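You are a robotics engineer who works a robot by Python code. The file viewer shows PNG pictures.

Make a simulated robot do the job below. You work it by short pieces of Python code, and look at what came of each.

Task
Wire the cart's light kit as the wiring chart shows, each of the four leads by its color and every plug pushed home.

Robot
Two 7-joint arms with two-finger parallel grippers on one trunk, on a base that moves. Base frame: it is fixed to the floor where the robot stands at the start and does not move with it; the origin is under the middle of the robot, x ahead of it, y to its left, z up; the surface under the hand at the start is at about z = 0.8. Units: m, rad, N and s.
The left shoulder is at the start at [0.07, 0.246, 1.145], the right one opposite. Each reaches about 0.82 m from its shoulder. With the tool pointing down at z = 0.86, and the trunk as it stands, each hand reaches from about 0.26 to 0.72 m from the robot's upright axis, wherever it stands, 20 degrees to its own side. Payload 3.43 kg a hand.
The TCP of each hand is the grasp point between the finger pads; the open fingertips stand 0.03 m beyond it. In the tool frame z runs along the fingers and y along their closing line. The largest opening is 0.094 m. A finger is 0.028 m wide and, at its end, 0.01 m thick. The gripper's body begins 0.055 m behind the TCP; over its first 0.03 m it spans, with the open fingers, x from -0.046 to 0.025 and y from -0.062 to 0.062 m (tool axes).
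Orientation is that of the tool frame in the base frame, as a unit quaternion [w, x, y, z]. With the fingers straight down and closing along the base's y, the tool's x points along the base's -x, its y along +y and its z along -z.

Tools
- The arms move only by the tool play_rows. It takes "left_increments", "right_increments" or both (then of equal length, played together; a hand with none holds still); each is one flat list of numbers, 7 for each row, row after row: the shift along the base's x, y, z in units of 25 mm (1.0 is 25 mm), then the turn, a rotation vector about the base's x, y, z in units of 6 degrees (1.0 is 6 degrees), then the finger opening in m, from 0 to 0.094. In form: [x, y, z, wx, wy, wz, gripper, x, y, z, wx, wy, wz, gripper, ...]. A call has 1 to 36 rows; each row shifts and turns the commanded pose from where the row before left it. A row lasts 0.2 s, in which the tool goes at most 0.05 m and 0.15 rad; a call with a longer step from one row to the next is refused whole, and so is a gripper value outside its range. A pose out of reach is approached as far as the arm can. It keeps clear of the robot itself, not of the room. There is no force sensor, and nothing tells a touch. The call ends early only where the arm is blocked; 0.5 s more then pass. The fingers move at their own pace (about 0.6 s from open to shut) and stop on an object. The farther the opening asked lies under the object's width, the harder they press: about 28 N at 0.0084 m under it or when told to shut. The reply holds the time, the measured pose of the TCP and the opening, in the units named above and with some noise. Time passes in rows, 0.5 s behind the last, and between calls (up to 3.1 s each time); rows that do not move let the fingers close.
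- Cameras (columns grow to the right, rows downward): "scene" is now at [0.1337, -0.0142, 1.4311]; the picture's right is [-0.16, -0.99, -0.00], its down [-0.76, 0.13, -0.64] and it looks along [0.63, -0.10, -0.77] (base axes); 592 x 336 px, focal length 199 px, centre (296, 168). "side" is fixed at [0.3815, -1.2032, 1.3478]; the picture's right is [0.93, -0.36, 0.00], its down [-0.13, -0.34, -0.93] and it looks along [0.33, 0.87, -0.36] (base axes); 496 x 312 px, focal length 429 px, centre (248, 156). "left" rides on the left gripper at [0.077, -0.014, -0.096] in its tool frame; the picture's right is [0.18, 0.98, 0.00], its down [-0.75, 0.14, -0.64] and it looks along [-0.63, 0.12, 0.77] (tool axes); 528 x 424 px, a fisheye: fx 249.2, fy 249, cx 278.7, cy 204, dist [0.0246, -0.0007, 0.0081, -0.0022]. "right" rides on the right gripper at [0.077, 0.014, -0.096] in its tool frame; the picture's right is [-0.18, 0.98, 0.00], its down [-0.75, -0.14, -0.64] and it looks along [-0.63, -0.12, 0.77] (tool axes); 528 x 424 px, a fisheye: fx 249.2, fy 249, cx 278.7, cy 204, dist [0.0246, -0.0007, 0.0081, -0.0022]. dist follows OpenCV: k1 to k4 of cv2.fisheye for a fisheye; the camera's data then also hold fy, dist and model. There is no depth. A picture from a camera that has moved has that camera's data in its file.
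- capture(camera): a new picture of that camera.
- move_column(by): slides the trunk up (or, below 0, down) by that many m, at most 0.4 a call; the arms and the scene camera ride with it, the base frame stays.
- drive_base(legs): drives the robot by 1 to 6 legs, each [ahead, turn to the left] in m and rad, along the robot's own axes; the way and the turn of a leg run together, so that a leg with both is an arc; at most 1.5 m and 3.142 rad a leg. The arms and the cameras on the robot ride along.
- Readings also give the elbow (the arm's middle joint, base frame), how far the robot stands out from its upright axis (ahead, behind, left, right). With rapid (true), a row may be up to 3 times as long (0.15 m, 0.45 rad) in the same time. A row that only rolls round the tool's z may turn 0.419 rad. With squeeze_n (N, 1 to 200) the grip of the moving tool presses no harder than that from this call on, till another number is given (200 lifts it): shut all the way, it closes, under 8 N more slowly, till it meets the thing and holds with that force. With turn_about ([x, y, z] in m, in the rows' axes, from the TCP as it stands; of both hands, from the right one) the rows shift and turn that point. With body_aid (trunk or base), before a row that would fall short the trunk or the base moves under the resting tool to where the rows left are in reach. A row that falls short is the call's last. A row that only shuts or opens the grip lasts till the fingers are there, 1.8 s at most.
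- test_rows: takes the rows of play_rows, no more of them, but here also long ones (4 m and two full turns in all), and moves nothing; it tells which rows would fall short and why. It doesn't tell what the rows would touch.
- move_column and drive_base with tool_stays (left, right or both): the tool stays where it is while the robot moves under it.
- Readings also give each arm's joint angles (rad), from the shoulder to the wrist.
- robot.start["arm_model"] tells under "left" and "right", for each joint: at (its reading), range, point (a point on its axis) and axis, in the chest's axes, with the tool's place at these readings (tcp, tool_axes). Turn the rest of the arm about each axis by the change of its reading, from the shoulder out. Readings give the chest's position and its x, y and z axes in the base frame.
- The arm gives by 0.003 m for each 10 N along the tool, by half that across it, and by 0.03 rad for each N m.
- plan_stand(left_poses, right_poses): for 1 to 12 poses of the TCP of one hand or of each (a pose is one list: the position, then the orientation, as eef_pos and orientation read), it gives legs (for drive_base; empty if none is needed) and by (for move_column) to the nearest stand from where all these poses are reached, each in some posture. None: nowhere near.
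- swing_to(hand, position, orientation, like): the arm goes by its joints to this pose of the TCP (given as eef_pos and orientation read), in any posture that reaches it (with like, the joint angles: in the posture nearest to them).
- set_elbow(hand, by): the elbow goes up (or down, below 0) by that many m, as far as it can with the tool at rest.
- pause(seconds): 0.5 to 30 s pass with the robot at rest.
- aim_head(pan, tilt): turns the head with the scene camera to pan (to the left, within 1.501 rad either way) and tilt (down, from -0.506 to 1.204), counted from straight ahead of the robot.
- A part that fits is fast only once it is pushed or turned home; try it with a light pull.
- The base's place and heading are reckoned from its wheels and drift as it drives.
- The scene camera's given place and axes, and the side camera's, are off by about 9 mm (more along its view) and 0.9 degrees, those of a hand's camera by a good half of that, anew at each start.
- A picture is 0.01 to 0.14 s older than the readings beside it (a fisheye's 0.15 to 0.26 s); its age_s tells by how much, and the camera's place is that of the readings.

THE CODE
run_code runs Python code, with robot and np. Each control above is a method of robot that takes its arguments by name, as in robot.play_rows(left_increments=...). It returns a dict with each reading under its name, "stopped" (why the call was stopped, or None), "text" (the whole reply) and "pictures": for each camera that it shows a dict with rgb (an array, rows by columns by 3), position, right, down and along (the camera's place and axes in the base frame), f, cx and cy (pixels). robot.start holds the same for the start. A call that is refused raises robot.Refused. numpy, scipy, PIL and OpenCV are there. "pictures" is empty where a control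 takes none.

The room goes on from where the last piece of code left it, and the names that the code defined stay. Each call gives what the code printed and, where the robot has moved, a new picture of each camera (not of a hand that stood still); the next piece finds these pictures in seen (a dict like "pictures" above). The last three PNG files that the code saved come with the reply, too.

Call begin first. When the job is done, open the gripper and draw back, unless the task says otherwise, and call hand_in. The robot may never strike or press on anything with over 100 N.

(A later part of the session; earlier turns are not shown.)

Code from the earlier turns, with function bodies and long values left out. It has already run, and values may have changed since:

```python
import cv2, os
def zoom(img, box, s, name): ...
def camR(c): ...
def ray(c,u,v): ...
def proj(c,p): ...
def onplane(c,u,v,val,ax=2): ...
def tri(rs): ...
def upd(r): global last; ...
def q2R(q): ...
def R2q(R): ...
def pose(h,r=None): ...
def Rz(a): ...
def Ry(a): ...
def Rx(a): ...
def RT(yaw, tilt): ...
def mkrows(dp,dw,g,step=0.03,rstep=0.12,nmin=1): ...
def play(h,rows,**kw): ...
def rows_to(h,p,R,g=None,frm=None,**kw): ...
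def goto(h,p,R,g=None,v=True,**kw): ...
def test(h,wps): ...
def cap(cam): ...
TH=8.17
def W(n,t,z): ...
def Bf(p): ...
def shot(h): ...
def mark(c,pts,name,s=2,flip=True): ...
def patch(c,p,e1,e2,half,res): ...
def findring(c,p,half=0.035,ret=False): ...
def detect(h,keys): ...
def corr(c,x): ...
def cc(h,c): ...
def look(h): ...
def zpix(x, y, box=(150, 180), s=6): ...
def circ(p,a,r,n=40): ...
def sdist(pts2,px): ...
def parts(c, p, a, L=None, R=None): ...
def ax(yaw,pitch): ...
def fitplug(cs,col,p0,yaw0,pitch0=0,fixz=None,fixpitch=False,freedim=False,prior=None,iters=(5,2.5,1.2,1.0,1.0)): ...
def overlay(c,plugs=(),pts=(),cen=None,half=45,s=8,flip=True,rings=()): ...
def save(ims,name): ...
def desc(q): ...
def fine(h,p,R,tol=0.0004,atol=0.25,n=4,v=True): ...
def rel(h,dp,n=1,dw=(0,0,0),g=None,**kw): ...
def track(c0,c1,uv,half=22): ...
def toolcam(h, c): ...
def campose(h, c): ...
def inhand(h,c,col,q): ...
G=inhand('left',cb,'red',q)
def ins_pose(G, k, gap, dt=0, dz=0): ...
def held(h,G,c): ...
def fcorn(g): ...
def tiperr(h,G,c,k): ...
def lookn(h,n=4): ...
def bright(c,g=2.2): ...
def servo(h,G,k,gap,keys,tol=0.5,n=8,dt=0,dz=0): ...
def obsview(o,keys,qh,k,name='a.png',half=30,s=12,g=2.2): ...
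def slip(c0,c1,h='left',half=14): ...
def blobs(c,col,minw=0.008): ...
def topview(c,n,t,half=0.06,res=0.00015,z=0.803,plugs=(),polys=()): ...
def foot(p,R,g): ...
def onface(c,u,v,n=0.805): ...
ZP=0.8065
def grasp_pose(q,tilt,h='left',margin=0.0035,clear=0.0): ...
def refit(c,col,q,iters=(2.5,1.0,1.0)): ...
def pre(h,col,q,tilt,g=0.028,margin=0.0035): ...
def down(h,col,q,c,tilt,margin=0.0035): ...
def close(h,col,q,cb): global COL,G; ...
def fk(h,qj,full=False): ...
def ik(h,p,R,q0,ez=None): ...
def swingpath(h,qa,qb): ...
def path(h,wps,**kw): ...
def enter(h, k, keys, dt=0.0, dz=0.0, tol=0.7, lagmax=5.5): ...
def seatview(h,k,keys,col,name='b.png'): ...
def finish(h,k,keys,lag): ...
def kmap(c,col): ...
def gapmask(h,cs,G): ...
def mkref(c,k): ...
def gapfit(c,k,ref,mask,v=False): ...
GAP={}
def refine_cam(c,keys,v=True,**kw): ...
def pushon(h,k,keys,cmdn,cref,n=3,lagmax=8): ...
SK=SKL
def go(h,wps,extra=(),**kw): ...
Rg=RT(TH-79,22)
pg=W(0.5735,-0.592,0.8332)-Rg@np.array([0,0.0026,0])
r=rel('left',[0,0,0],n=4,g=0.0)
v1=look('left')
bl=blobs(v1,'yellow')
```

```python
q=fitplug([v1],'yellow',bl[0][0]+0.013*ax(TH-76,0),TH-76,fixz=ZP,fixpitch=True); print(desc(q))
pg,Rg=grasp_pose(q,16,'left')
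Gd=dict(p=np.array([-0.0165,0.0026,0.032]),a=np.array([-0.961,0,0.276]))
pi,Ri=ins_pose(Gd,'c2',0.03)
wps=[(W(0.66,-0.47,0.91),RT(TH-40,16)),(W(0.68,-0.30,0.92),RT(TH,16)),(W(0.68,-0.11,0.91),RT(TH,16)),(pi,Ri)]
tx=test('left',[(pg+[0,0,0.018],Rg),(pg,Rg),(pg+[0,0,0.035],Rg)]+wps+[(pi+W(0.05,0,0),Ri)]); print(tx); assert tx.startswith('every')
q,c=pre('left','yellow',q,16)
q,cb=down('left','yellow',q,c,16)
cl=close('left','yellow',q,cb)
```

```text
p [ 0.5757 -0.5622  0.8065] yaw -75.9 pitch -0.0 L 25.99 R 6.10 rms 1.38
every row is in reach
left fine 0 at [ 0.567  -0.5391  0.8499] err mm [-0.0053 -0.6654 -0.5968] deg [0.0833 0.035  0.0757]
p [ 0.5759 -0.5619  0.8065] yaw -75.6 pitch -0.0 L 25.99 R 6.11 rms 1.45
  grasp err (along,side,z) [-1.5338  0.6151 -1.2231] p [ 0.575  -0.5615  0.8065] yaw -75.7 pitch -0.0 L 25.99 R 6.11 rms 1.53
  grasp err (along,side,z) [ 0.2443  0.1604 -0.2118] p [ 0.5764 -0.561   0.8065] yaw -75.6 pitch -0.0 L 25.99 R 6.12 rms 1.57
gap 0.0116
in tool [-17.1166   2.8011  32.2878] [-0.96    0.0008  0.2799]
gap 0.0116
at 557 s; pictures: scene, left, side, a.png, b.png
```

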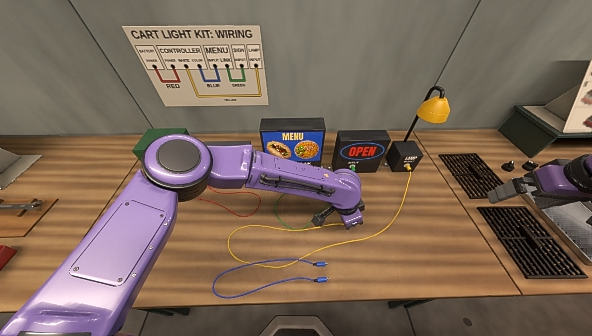

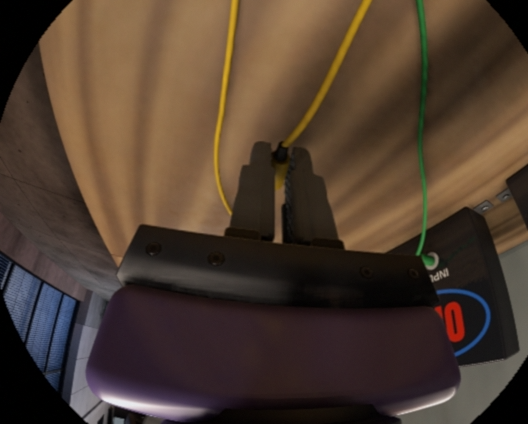

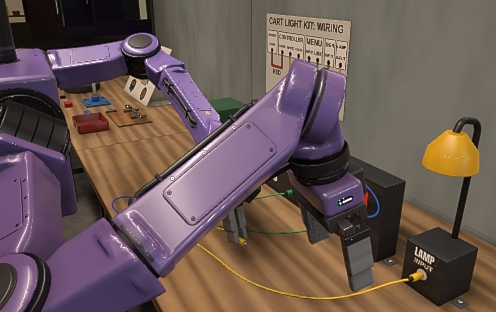

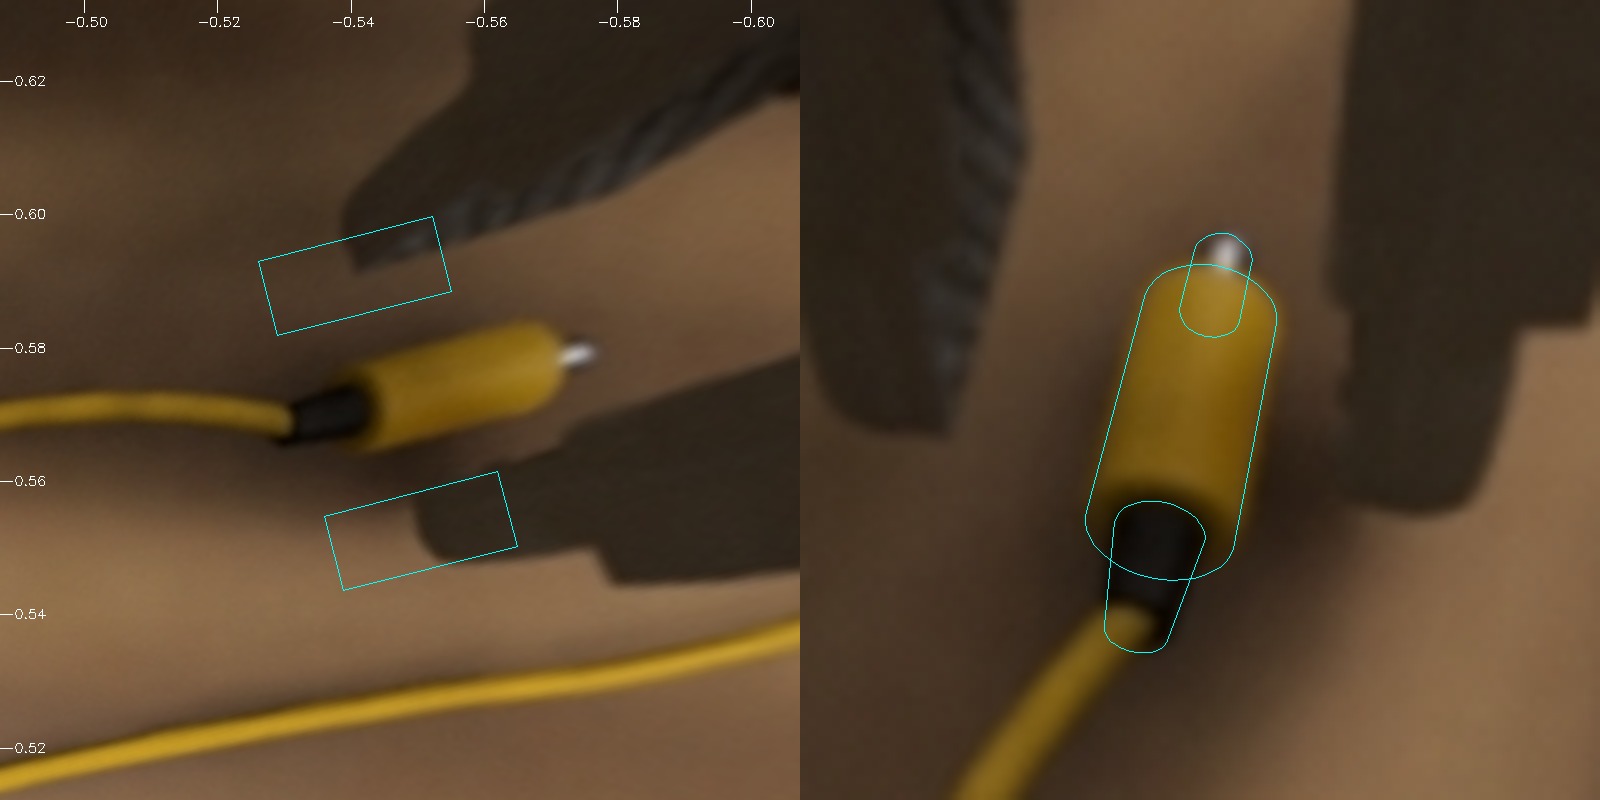

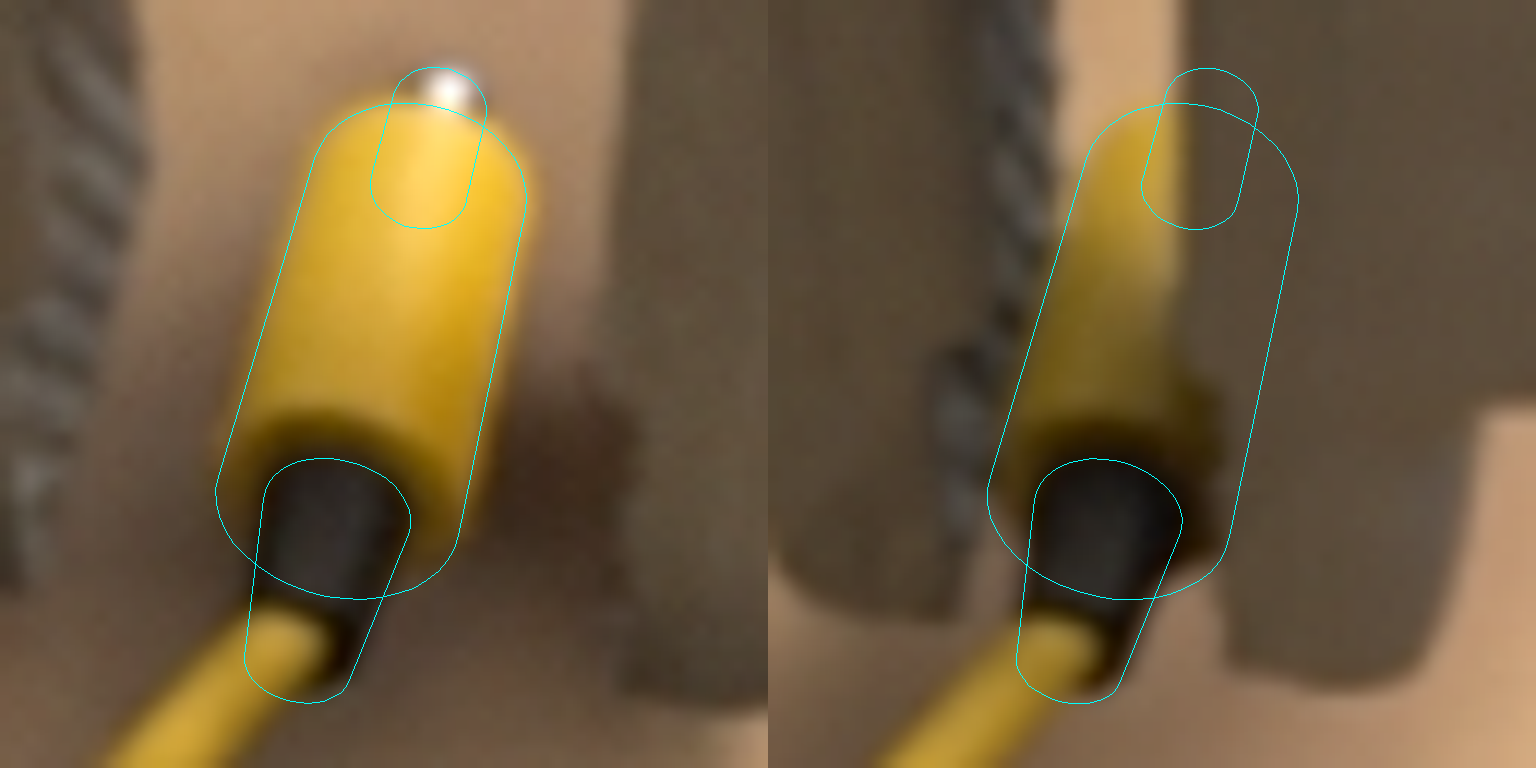

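```python
pi,Ri=ins_pose(G,'c2',0.03)
go('left',wps[:2],step=0.015,rstep=0.06)
c=cap('side'); zoom(c['rgb'],(90,100,350,312),4,'a.png')
```

```text
every row is in reach
left [ 0.6796 -0.2994  0.9211] [2.197, 0.267, 0.71, 1.756, -1.044, -0.929, 1.497] 0.0116
at 563 s; pictures: scene, left, side, a.png
```

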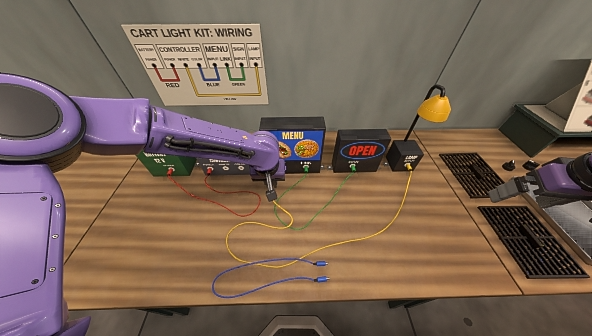

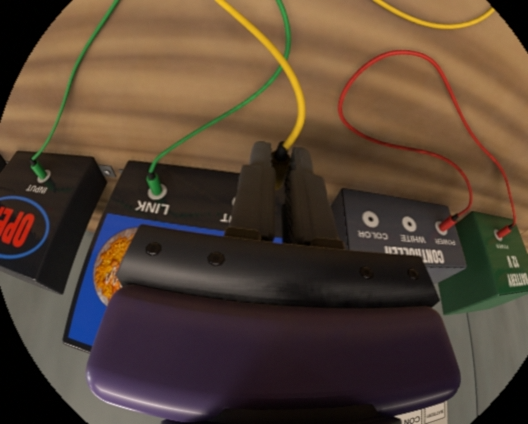

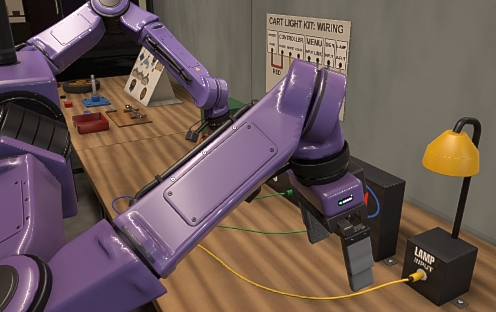

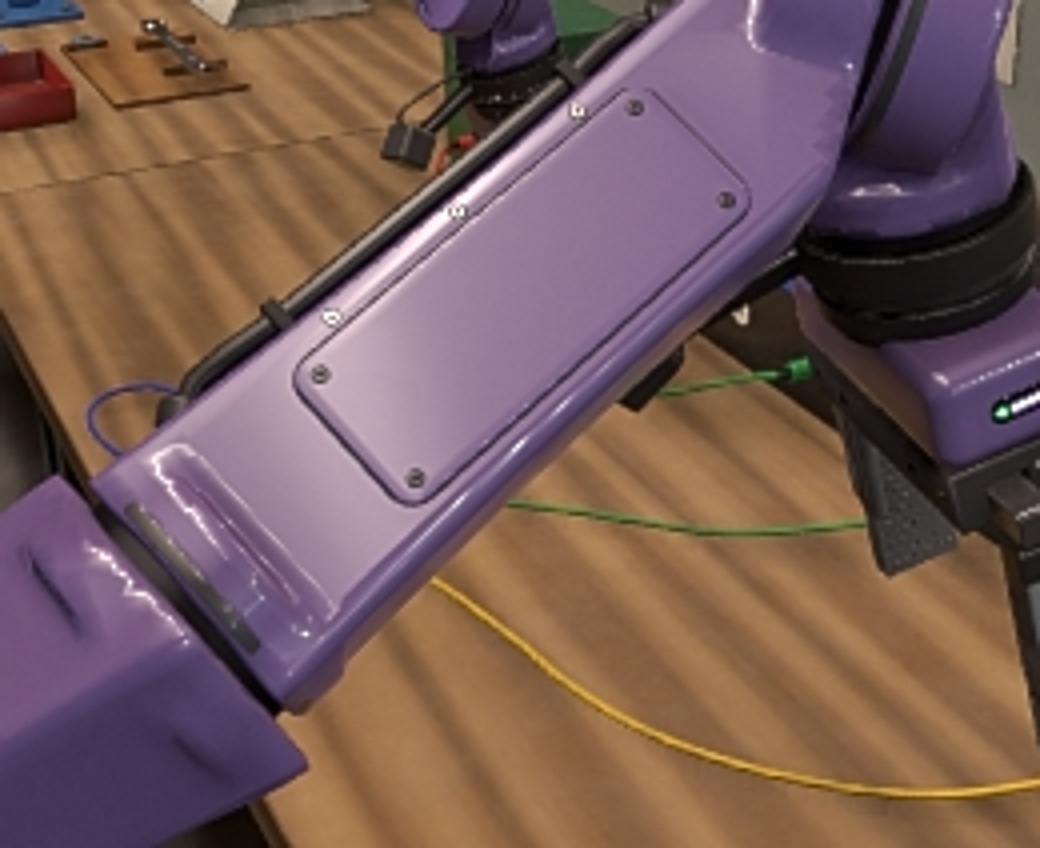

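```python
go('left',[wps[2],(pi,Ri)],extra=[(pi+W(0.05,0,0),Ri)],step=0.015,rstep=0.06)
fine('left',pi,Ri,tol=0.002,atol=0.4,n=2)
KC=['c2','c3','m1']
cl,qh,e=servo('left',G,'c2',0.005,KC,tol=0.8,n=3)
cl=refine_cam(lookn('left',3),KC); e,qh=tiperr('left',G,cl,'c2')
cen=proj(cl,qh['p']-qh['a']*0.005)
save([overlay(bright(cl,2.0),[],cen=cen,half=35,s=11),overlay(bright(cl,2.0),[qh],rings=[SK['c2']],cen=cen,half=35,s=11)],'b.png')
```

```text
every row is in reach
left [ 0.7408 -0.1065  0.8685] [2.066, 0.66, 0.578, 1.597, -1.129, -0.846, 1.0] 0.0116
left fine 1 at [ 0.7396 -0.1081  0.8712] err mm [-0.3859 -0.5084  0.2945] deg [ 0.041  -0.3424 -0.1731]
  tip - socket (n,t,z) mm [-30.9783  -1.0413  -1.0508] yaw -0.2 pitch 0.4
  tip - socket (n,t,z) mm [-4.9673 -0.4482 -0.4302] yaw -0.2 pitch 0.3
  cam fix ['c3', 'm1'] [-0.6873 -0.3778  0.184 ] [ 0.0047 -0.0516  0.1069] res px [-0.    0.03 -0.01 -0.05]
  tip - socket (n,t,z) mm [-4.8216 -0.4866 -0.5915] yaw -0.2 pitch 0.3
at 571 s; pictures: scene, left, side, b.png
```

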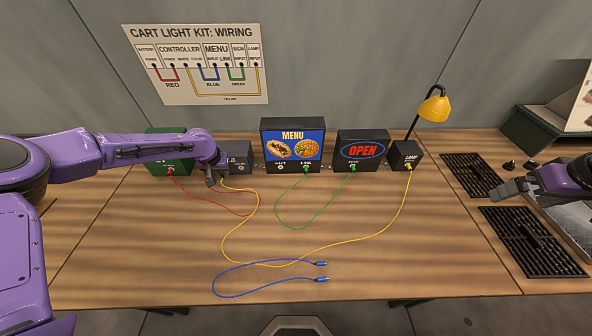

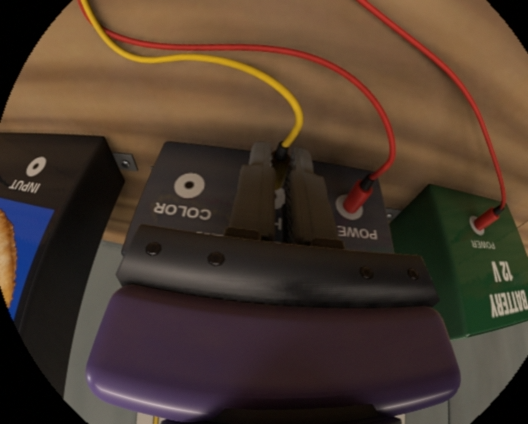

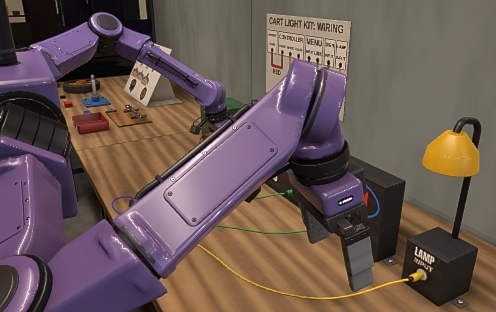

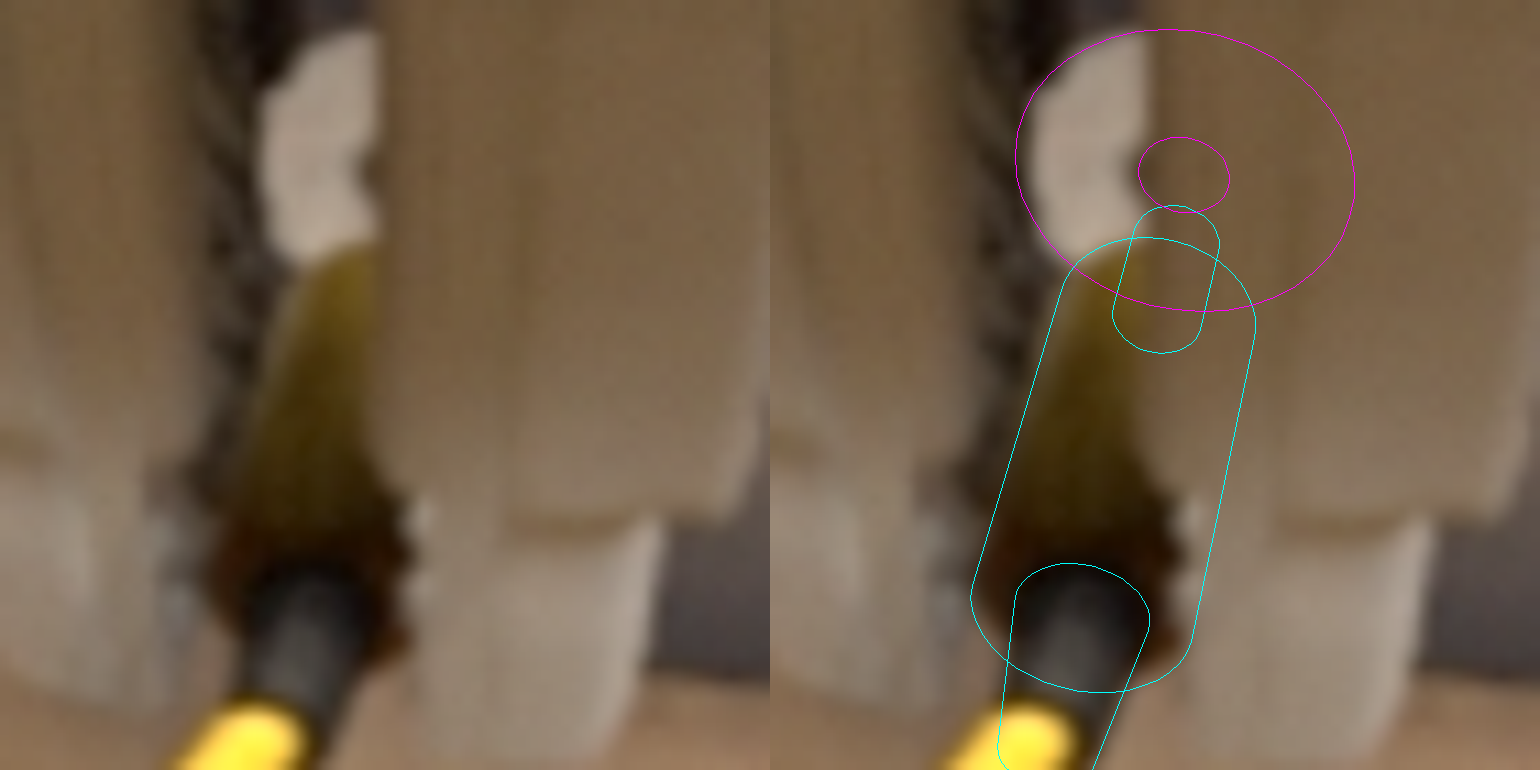

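```python
cl,qh,e,cmdn=enter('left','c2',KC,0.4,0.1,lagmax=6.5)
save([overlay(bright(cl,2.2),[qh],rings=[SK['c2']],half=32,s=12)],'b.png')
```

```text
tip - socket (n,t,z) mm [-4.7848 -0.5355 -0.7048] yaw -0.2 pitch 0.3
  tip - socket (n,t,z) mm [-2.5276  0.4252  0.1325] yaw -0.2 pitch 0.4
cmd -0.5 slip [ 0.   -0.02]   tip - socket (n,t,z) mm [-0.5375  0.3976  0.6125] yaw -0.2 pitch 0.4
cmd 1.5 slip [-0.02 -0.07]   tip - socket (n,t,z) mm [0.4973 0.4076 0.6875] yaw -0.0 pitch 0.2
cmd 3.5 slip [-0.16 -0.1 ]   tip - socket (n,t,z) mm [1.4475 0.4222 0.7569] yaw -0.1 pitch 0.2
cmd 5.5 slip [-0.12  0.02]   tip - socket (n,t,z) mm [2.161  0.568  1.0304] yaw -0.1 pitch -0.1
cmd 7.5 slip [0.24 0.27]   tip - socket (n,t,z) mm [3.0562 0.4875 0.9054] yaw -0.2 pitch -0.2
cmd 9.5 slip [0.2  0.13]   tip - socket (n,t,z) mm [4.0615 0.4866 0.9621] yaw 0.0 pitch -0.3
cmd 11.5 slip [ 0.17 -0.14]   tip - socket (n,t,z) mm [7.6883 0.3852 0.6564] yaw -0.1 pitch -0.2
cmd 13.5 slip [ 0.08 -0.05]   tip - socket (n,t,z) mm [8.7861 0.28   0.4028] yaw -0.2 pitch -0.4
cmd 15.5 slip [ 0.27 -0.31]   tip - socket (n,t,z) mm [8.1925 0.4491 0.928 ] yaw -0.1 pitch -0.5
at 583 s; pictures: scene, left, side, b.png
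```

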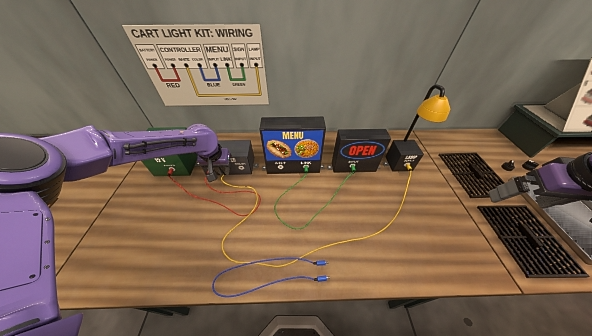

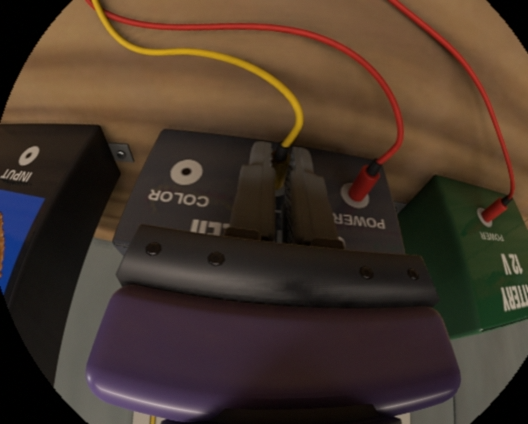

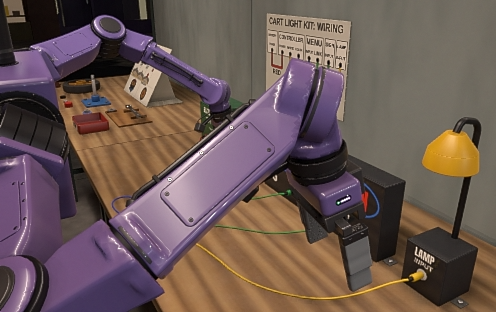

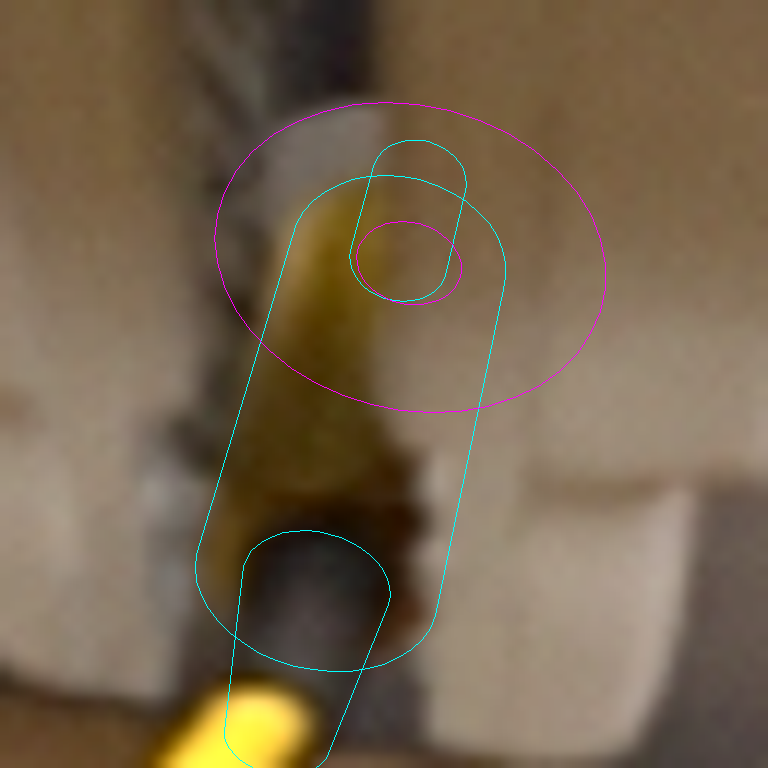

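```python
c=finish('left','c2',KC,cmdn-8.7)
rel('left',W(-0.07,0,0.05),n=4)
go('left',[(W(0.58,-0.30,0.95),RT(TH-40,12)),(W(0.435,-0.45,0.88),RT(TH-88,8))],extra=[(W(0.415,-0.44,0.833),RT(TH-88,8)),(W(0.435,-0.495,0.84),RT(TH-20,8))])
rel('left',[0,0,0],n=3,g=0.06)
v1=look('left'); bl=blobs(v1,'blue')
save([topview(v1,0.44,-0.45,half=0.1,res=0.00022)],'a.png')
```

```text
gap 0.0117
  tip - socket (n,t,z) mm [ 6.4692  0.2259 -2.6971] yaw 0.0 pitch -0.1
0.003 [ 0.1  -0.05]  tip - socket (n,t,z) mm [ 6.7237  0.1795 -2.8766] yaw -0.0 pitch -0.4
0.003 [ 0.16 -0.02]  tip - socket (n,t,z) mm [ 6.6307  0.2301 -2.8375] yaw -0.1 pitch -0.8
-0.006 [ 0.18 -0.02]  tip - socket (n,t,z) mm [ 6.4819  0.2673 -2.6135] yaw -0.2 pitch 0.1
-0.0015 [0.31 0.57]  tip - socket (n,t,z) mm [ 6.1605  0.3898 -2.3116] yaw -0.0 pitch 0.4
0.0015 [0.21 0.14]  tip - socket (n,t,z) mm [ 6.5564  0.2687 -2.6548] yaw -0.2 pitch 0.3
0.002 [ 0.16 -0.06]  tip - socket (n,t,z) mm [ 6.4209  0.3118 -2.6091] yaw -0.2 pitch -0.0
-0.002 [ 0.14 -0.07]  tip - socket (n,t,z) mm [ 6.4193  0.3353 -2.6039] yaw -0.2 pitch 0.1
  cam fix ['c3', 'm1'] [-0.4049 -0.6625 -0.3438] [ 0.0158 -0.0392  0.1158] res px [-0.02  0.03  0.01 -0.05]
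every row is in reach
left [ 0.4311 -0.4498  0.8799] [2.019, 0.028, 1.065, 2.065, -1.164, -0.955, 0.637] 0.0338
  blob blue [ 0.4188 -0.4459  0.8065] dir -85.1 131
  blob blue [ 0.46   -0.4478  0.8065] dir -88.6 121
at 609 s; pictures: scene, left, side, b.png, a.png
```

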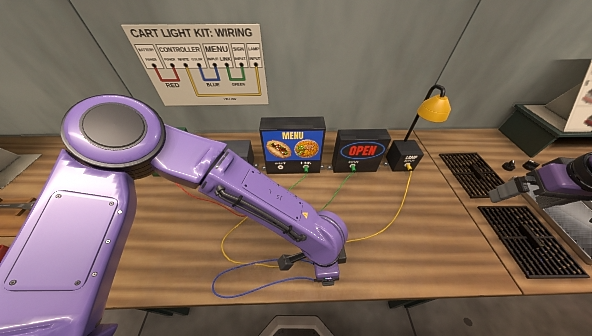

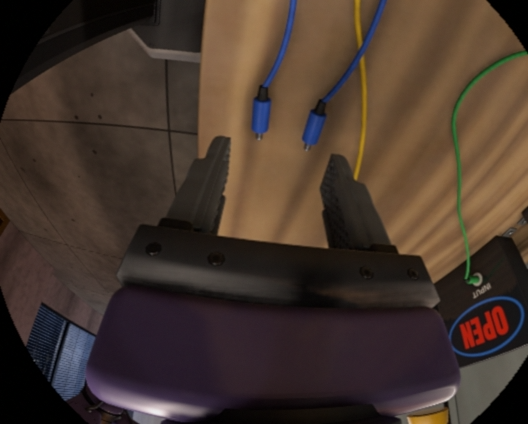

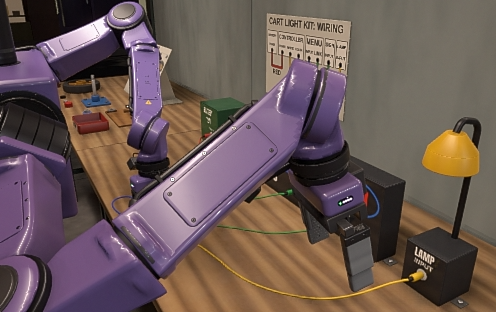

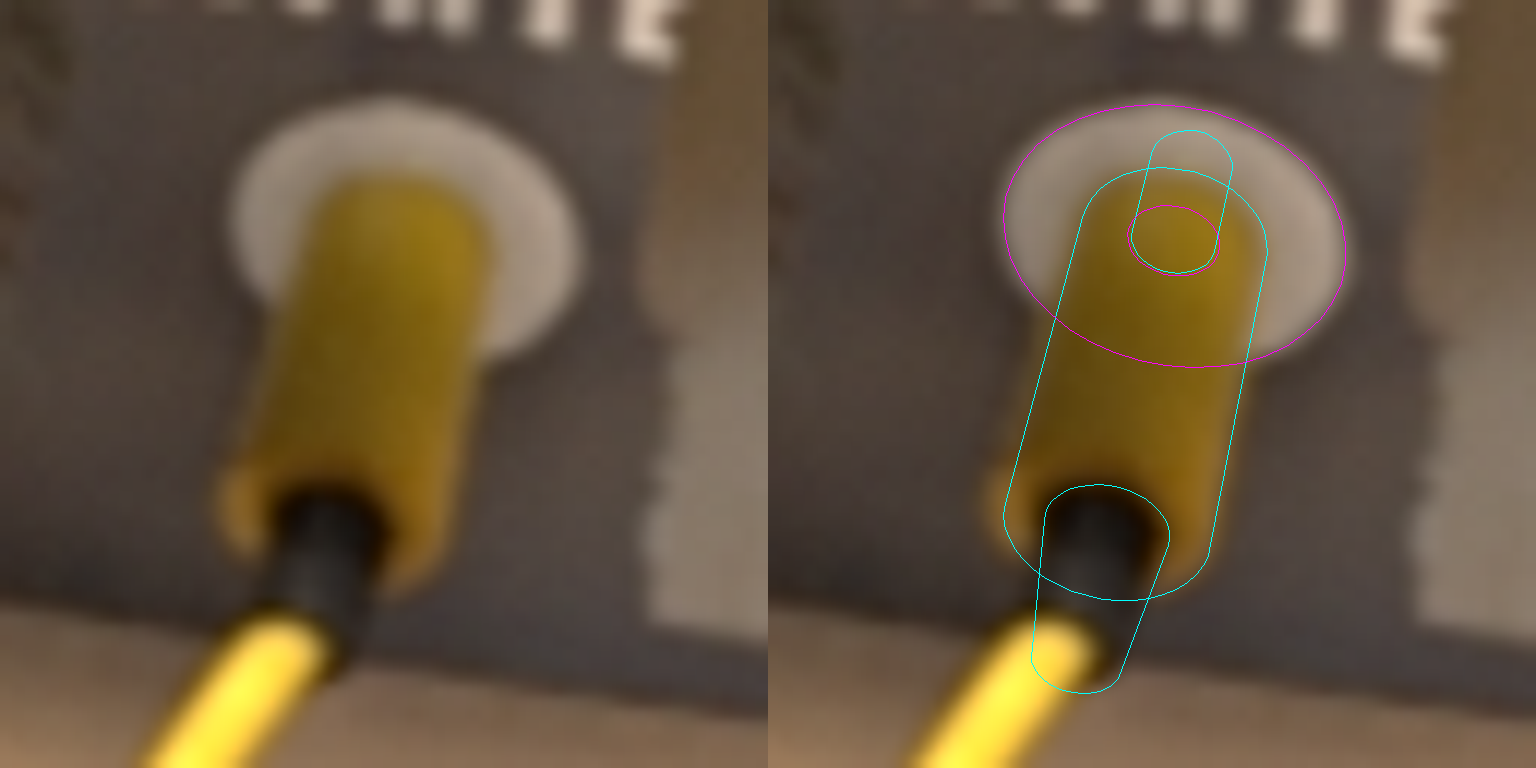

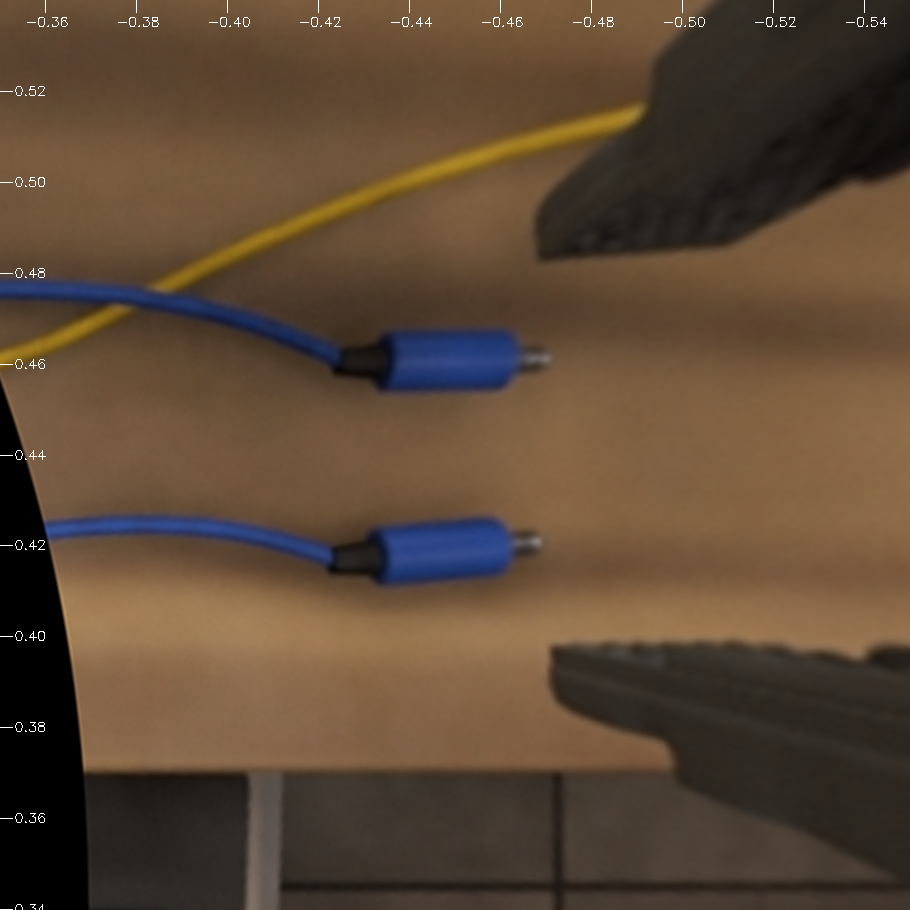

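```python
q=fitplug([v1],'blue',bl[0][0]+0.013*ax(TH-86,0),TH-86,fixz=ZP,fixpitch=True); print(desc(q))
qb1=fitplug([v1],'blue',bl[1][0]+0.013*ax(TH-89,0),TH-89,fixz=ZP,fixpitch=True); print(desc(qb1))
q,c=pre('left','blue',q,6,g=0.026,margin=0.001)
pg,Rg=grasp_pose(q,6,'left',margin=0.001,clear=0.001)
pc,Rc=campose('left',c); rel('left',np.r_[(pg-pc)[:2],0]); rel('left',[0,0,(pg-pc)[2]],n=4)
zg=pose('left')[0][2]
rel('left',[0,0,0],n=1,g=0.018); r=rel('left',[0,0,0],n=4,g=0.0); print(r['left_finger_gap'],zg)
rel('left',[0,0,0.012],n=2)
Rn=RT(TH-22,6)
go('left',[(W(0.418,-0.515,0.846),RT(TH-80,6)),(W(0.442,-0.513,0.846),Rn)],extra=[(W(0.442,-0.513,zg),Rn)],step=0.012,rstep=0.08)
goto('left',W(0.442,-0.513,zg+0.0005),Rn,step=0.005)
rel('left',[0,0,0],n=3,g=0.028)
rel('left',[0,0,0.04],n=3)
go('left',[(W(0.45,-0.45,0.875),RT(TH-88,16))])
v1=look('left'); bl=blobs(v1,'blue')
```

```text
p [ 0.4197 -0.4568  0.8065] yaw -85.3 pitch -0.0 L 25.99 R 6.09 rms 1.45
p [ 0.4602 -0.4582  0.8065] yaw -88.9 pitch -0.0 L 25.99 R 6.09 rms 1.43
left fine 1 at [ 0.4159 -0.4378  0.8494] err mm [0.2593 1.1844 0.3009] deg [-0.2133  0.1445 -0.3668]
p [ 0.4205 -0.4575  0.8065] yaw -84.6 pitch -0.0 L 25.99 R 6.09 rms 1.60
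0.0118 0.8322
every row is in reach
left [ 0.4404 -0.5137  0.8458] [1.967, -0.284, 1.044, 1.758, -1.082, -1.047, 1.831] 0.0118
left at [ 0.5104 -0.444   0.8324] err mm [-0.0168  0.9805 -0.3   ] deg [-0.1092 -0.2247  0.0186] gap 0.0118
every row is in reach
left [ 0.4527 -0.449   0.8731] [1.785, 0.223, 1.141, 2.082, -1.401, -1.025, 0.635] 0.0275
  blob blue [ 0.4594 -0.4496  0.8065] dir -88.5 118
  blob blue [ 0.4534 -0.524   0.8065] dir -79.5 9
at 627 s; pictures: scene, left, side, a.png
```

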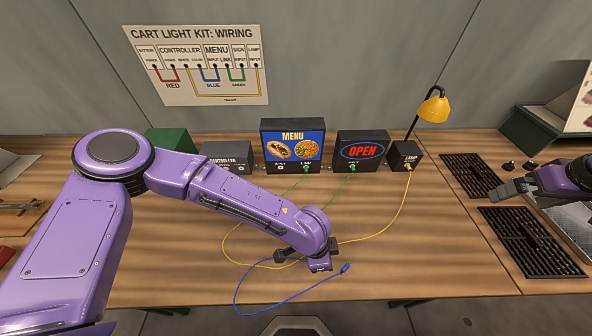

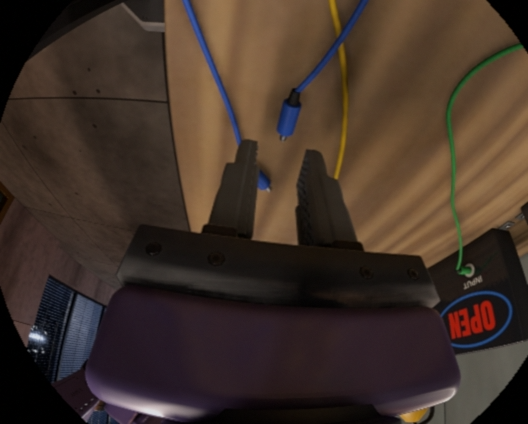

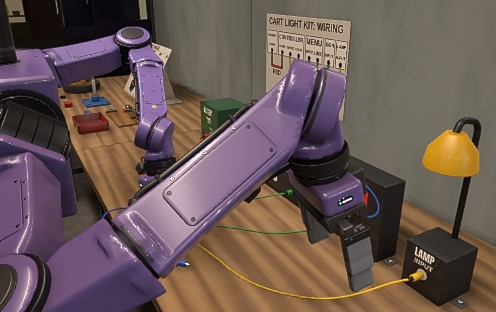

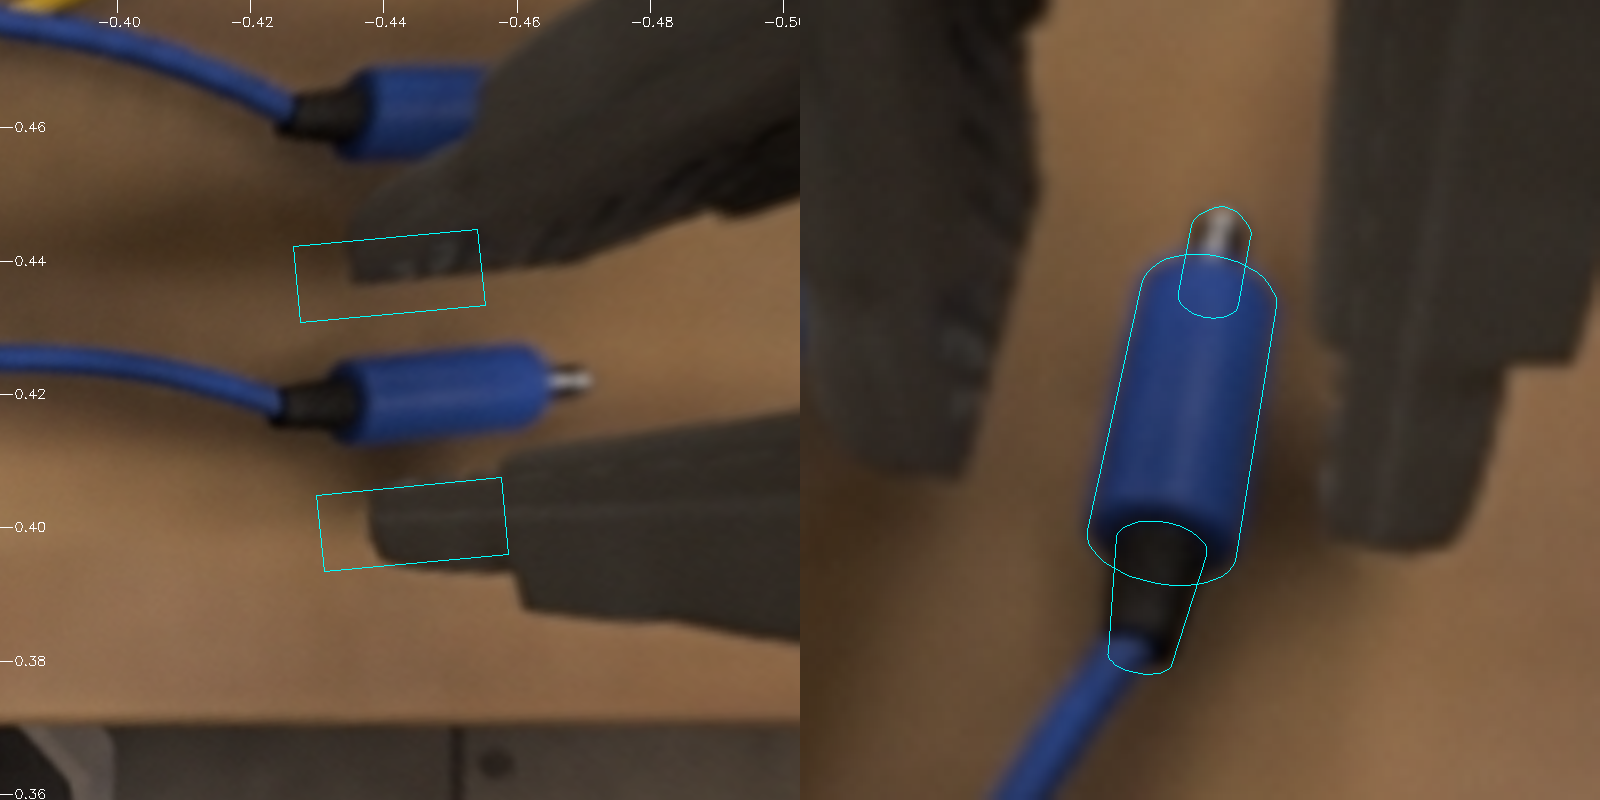

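```python
q=refit(v1,'blue',qb1); print(desc(q))
pg,Rg=grasp_pose(q,16,'left')
pi,Ri=ins_pose(Gd,'c3',0.03)
wps=[(W(0.56,-0.42,0.885),RT(TH-55,16)),(W(0.66,-0.30,0.90),RT(TH-10,16)),(W(0.69,-0.18,0.895),RT(TH,16)),(pi,Ri)]
tx=test('left',[(pg+[0,0,0.018],Rg),(pg,Rg),(pg+[0,0,0.035],Rg)]+wps+[(pi+W(0.05,0,0),Ri)]); print(tx); assert tx.startswith('every')
q,c=pre('left','blue',q,16,g=0.026)
q,cb=down('left','blue',q,c,16)
cl=close('left','blue',q,cb)
```

```text
p [ 0.4596 -0.4595  0.8065] yaw -89.0 pitch -0.0 L 25.99 R 6.08 rms 1.46
every row is in reach
left fine 1 at [ 0.457  -0.4343  0.8503] err mm [ 0.4099  0.0216 -0.1968] deg [ 0.1018 -0.0706  0.2098]
p [ 0.4599 -0.4589  0.8065] yaw -89.0 pitch -0.0 L 25.99 R 6.09 rms 1.73
  grasp err (along,side,z) [-1.7    -0.4241 -0.369 ] p [ 0.4601 -0.4578  0.8065] yaw -88.9 pitch -0.0 L 25.99 R 6.07 rms 1.98
  grasp err (along,side,z) [-0.5957 -0.576  -0.439 ] p [ 0.4597 -0.4573  0.8065] yaw -88.9 pitch -0.0 L 25.99 R 6.07 rms 2.03
gap 0.0113
in tool [-16.249    2.2454  32.2604] [-0.9601  0.0042  0.2797]
gap 0.0113
at 637 s; pictures: scene, left, side, a.png, b.png
```

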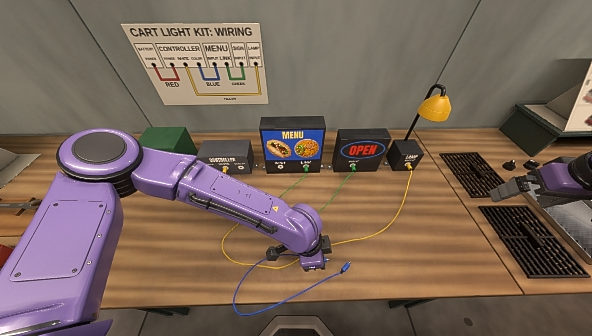

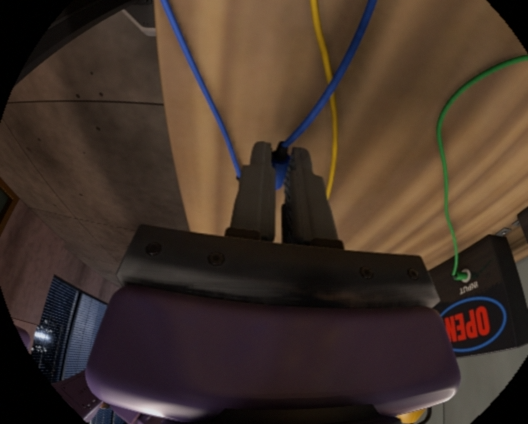

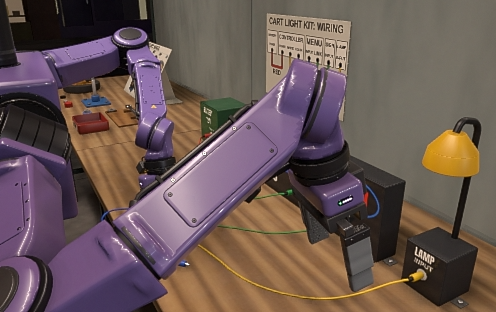

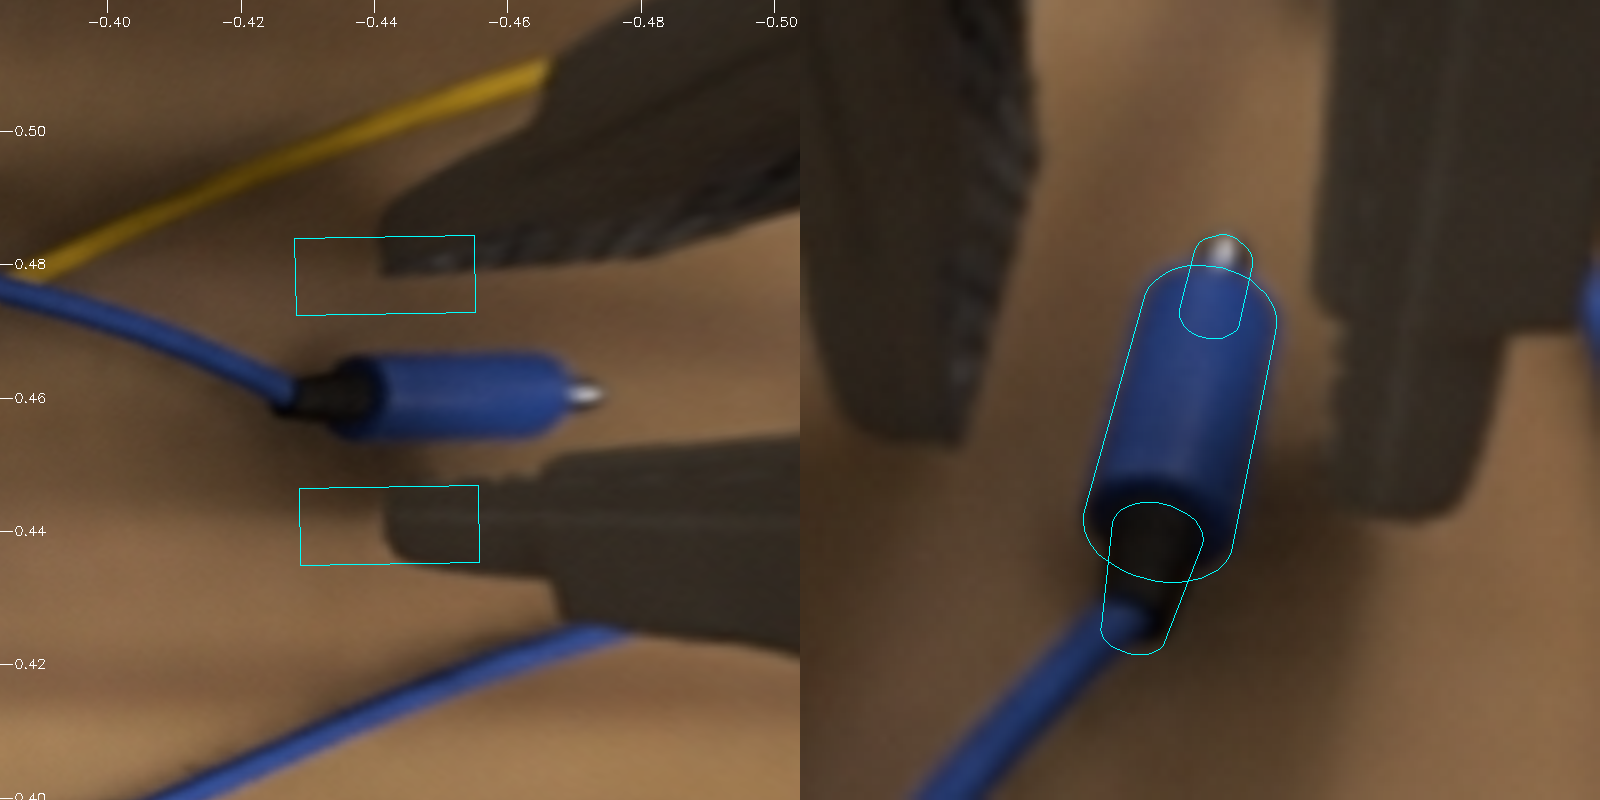

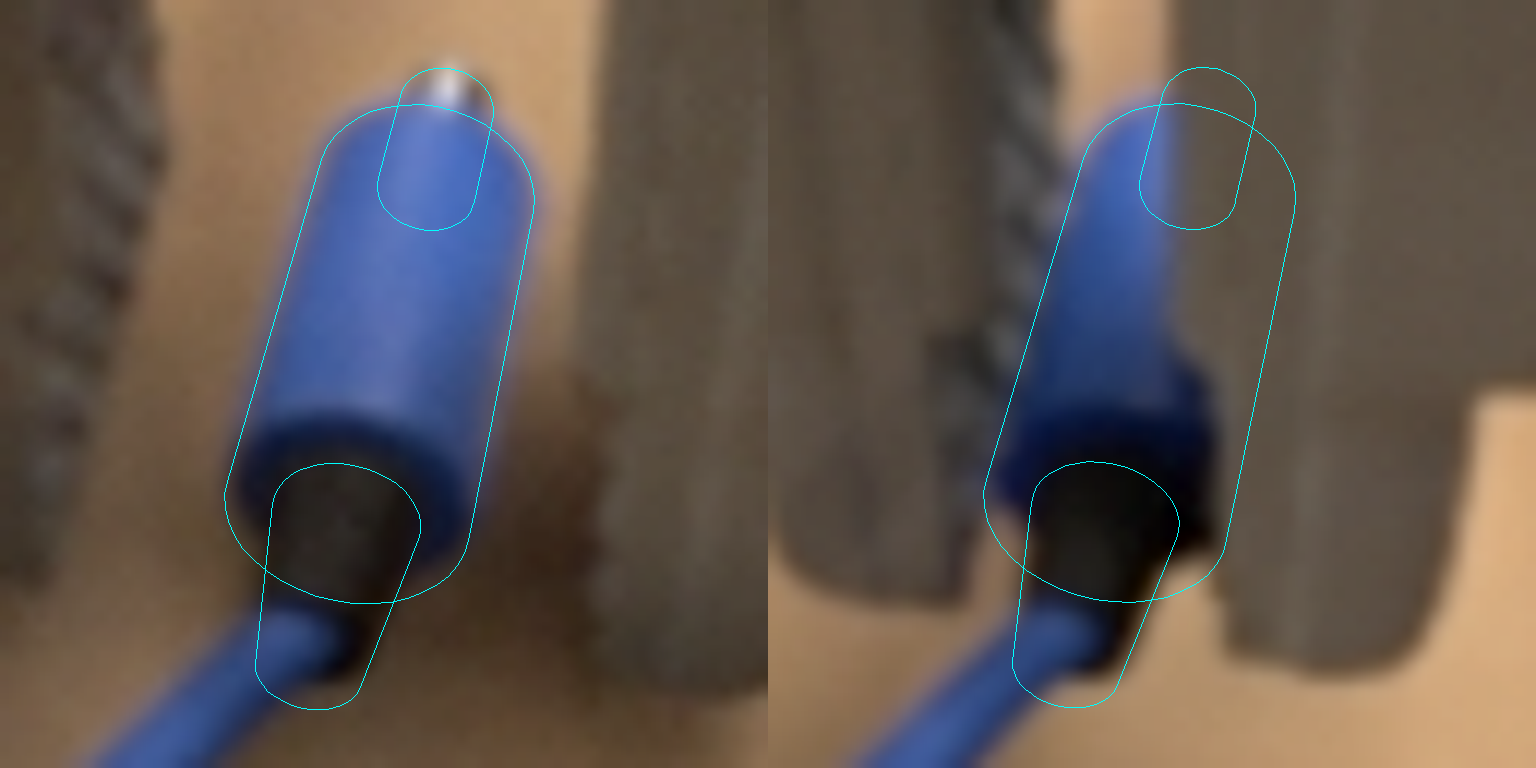

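```python
pi,Ri=ins_pose(G,'c3',0.03)
go('left',wps[:2],step=0.012,rstep=0.06)
```

```text
every row is in reach
left [ 0.6616 -0.3005  0.9027] [1.983, 0.466, 0.932, 1.827, -1.283, -1.103, 1.48] 0.0113
at 642 s; pictures: scene, left, side
```

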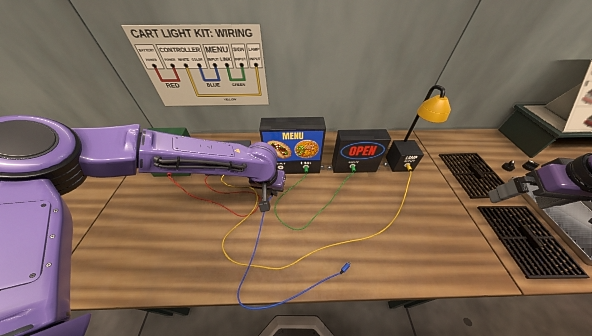

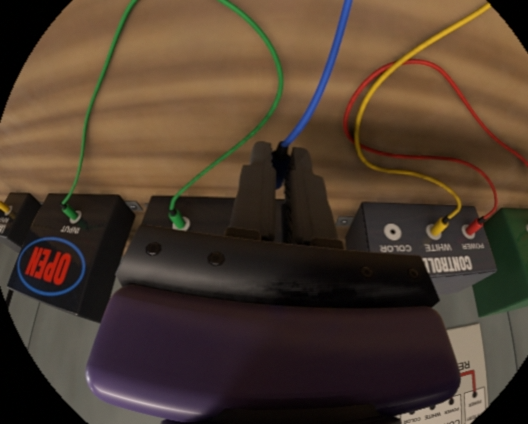

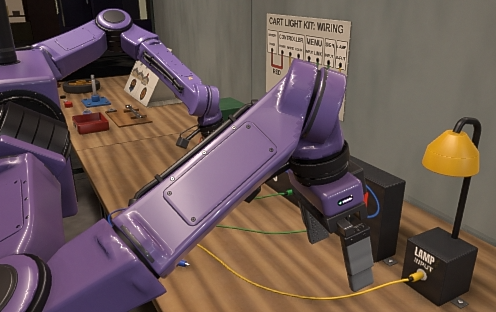

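```python
g=cl['rgb'].astype(np.float32); m=np.zeros((424,528),np.uint8); m[190:238,265:295]=(g[190:238,265:295,0]>100)
MASKL=cv2.erode(m,np.ones((1,3),np.uint8))>0; print(MASKL.sum(),MASKL.sum(1)[190:238])
go('left',[(W(0.70,-0.23,0.89),RT(TH,16)),(pi+W(0,-0.05,0.003),Ri)],step=0.012,rstep=0.06)
cref_=lookn('left',3)
GAP.update(k='c3',ref=mkref(cref_,'c3'),mask=MASKL)
go('left',[(pi,Ri)],extra=[(pi+W(0.05,0,0),Ri)],step=0.012)
fine('left',pi,Ri,tol=0.002,atol=0.4,n=2)
K3=['c3','m1']
cl,qh,e=servo('left',G,'c3',0.005,K3,tol=0.8,n=3)
cl=refine_cam(lookn('left',3),K3); e,qh=tiperr('left',G,cl,'c3')
cen=proj(cl,qh['p']-qh['a']*0.005)
save([overlay(bright(cl,2.0),[],cen=cen,half=35,s=11),overlay(bright(cl,2.0),[qh],rings=[SK['c3']],cen=cen,half=35,s=11)],'b.png')
```

```text
203 [4 5 5 6 6 7 7 7 7 6 6 6 6 5 4 3 3 3 3 3 3 3 3 3 3 3 3 3 4 4 4 4 3 4 3 4 4 4 4 4 4 4 4 4 3 4 4 4]
every row is in reach
left [ 0.7399 -0.2178  0.8735] [1.885, 0.534, 0.887, 1.564, -1.25, -1.068, 1.328] 0.0113
Traceback (most recent call last):
  File "code85", line 6, in <module>
    GAP.update(k='c3',ref=mkref(cref_,'c3'),mask=MASKL)
                          ~~~~~^^^^^^^^^^^^
  File "code52", line 11, in mkref
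    d=findring(c,SK[k],half=0.02); assert d['score']>0.8
                                          ^^^^^^^^^^^^^^
AssertionError
at 645 s; pictures: scene, left, side
```

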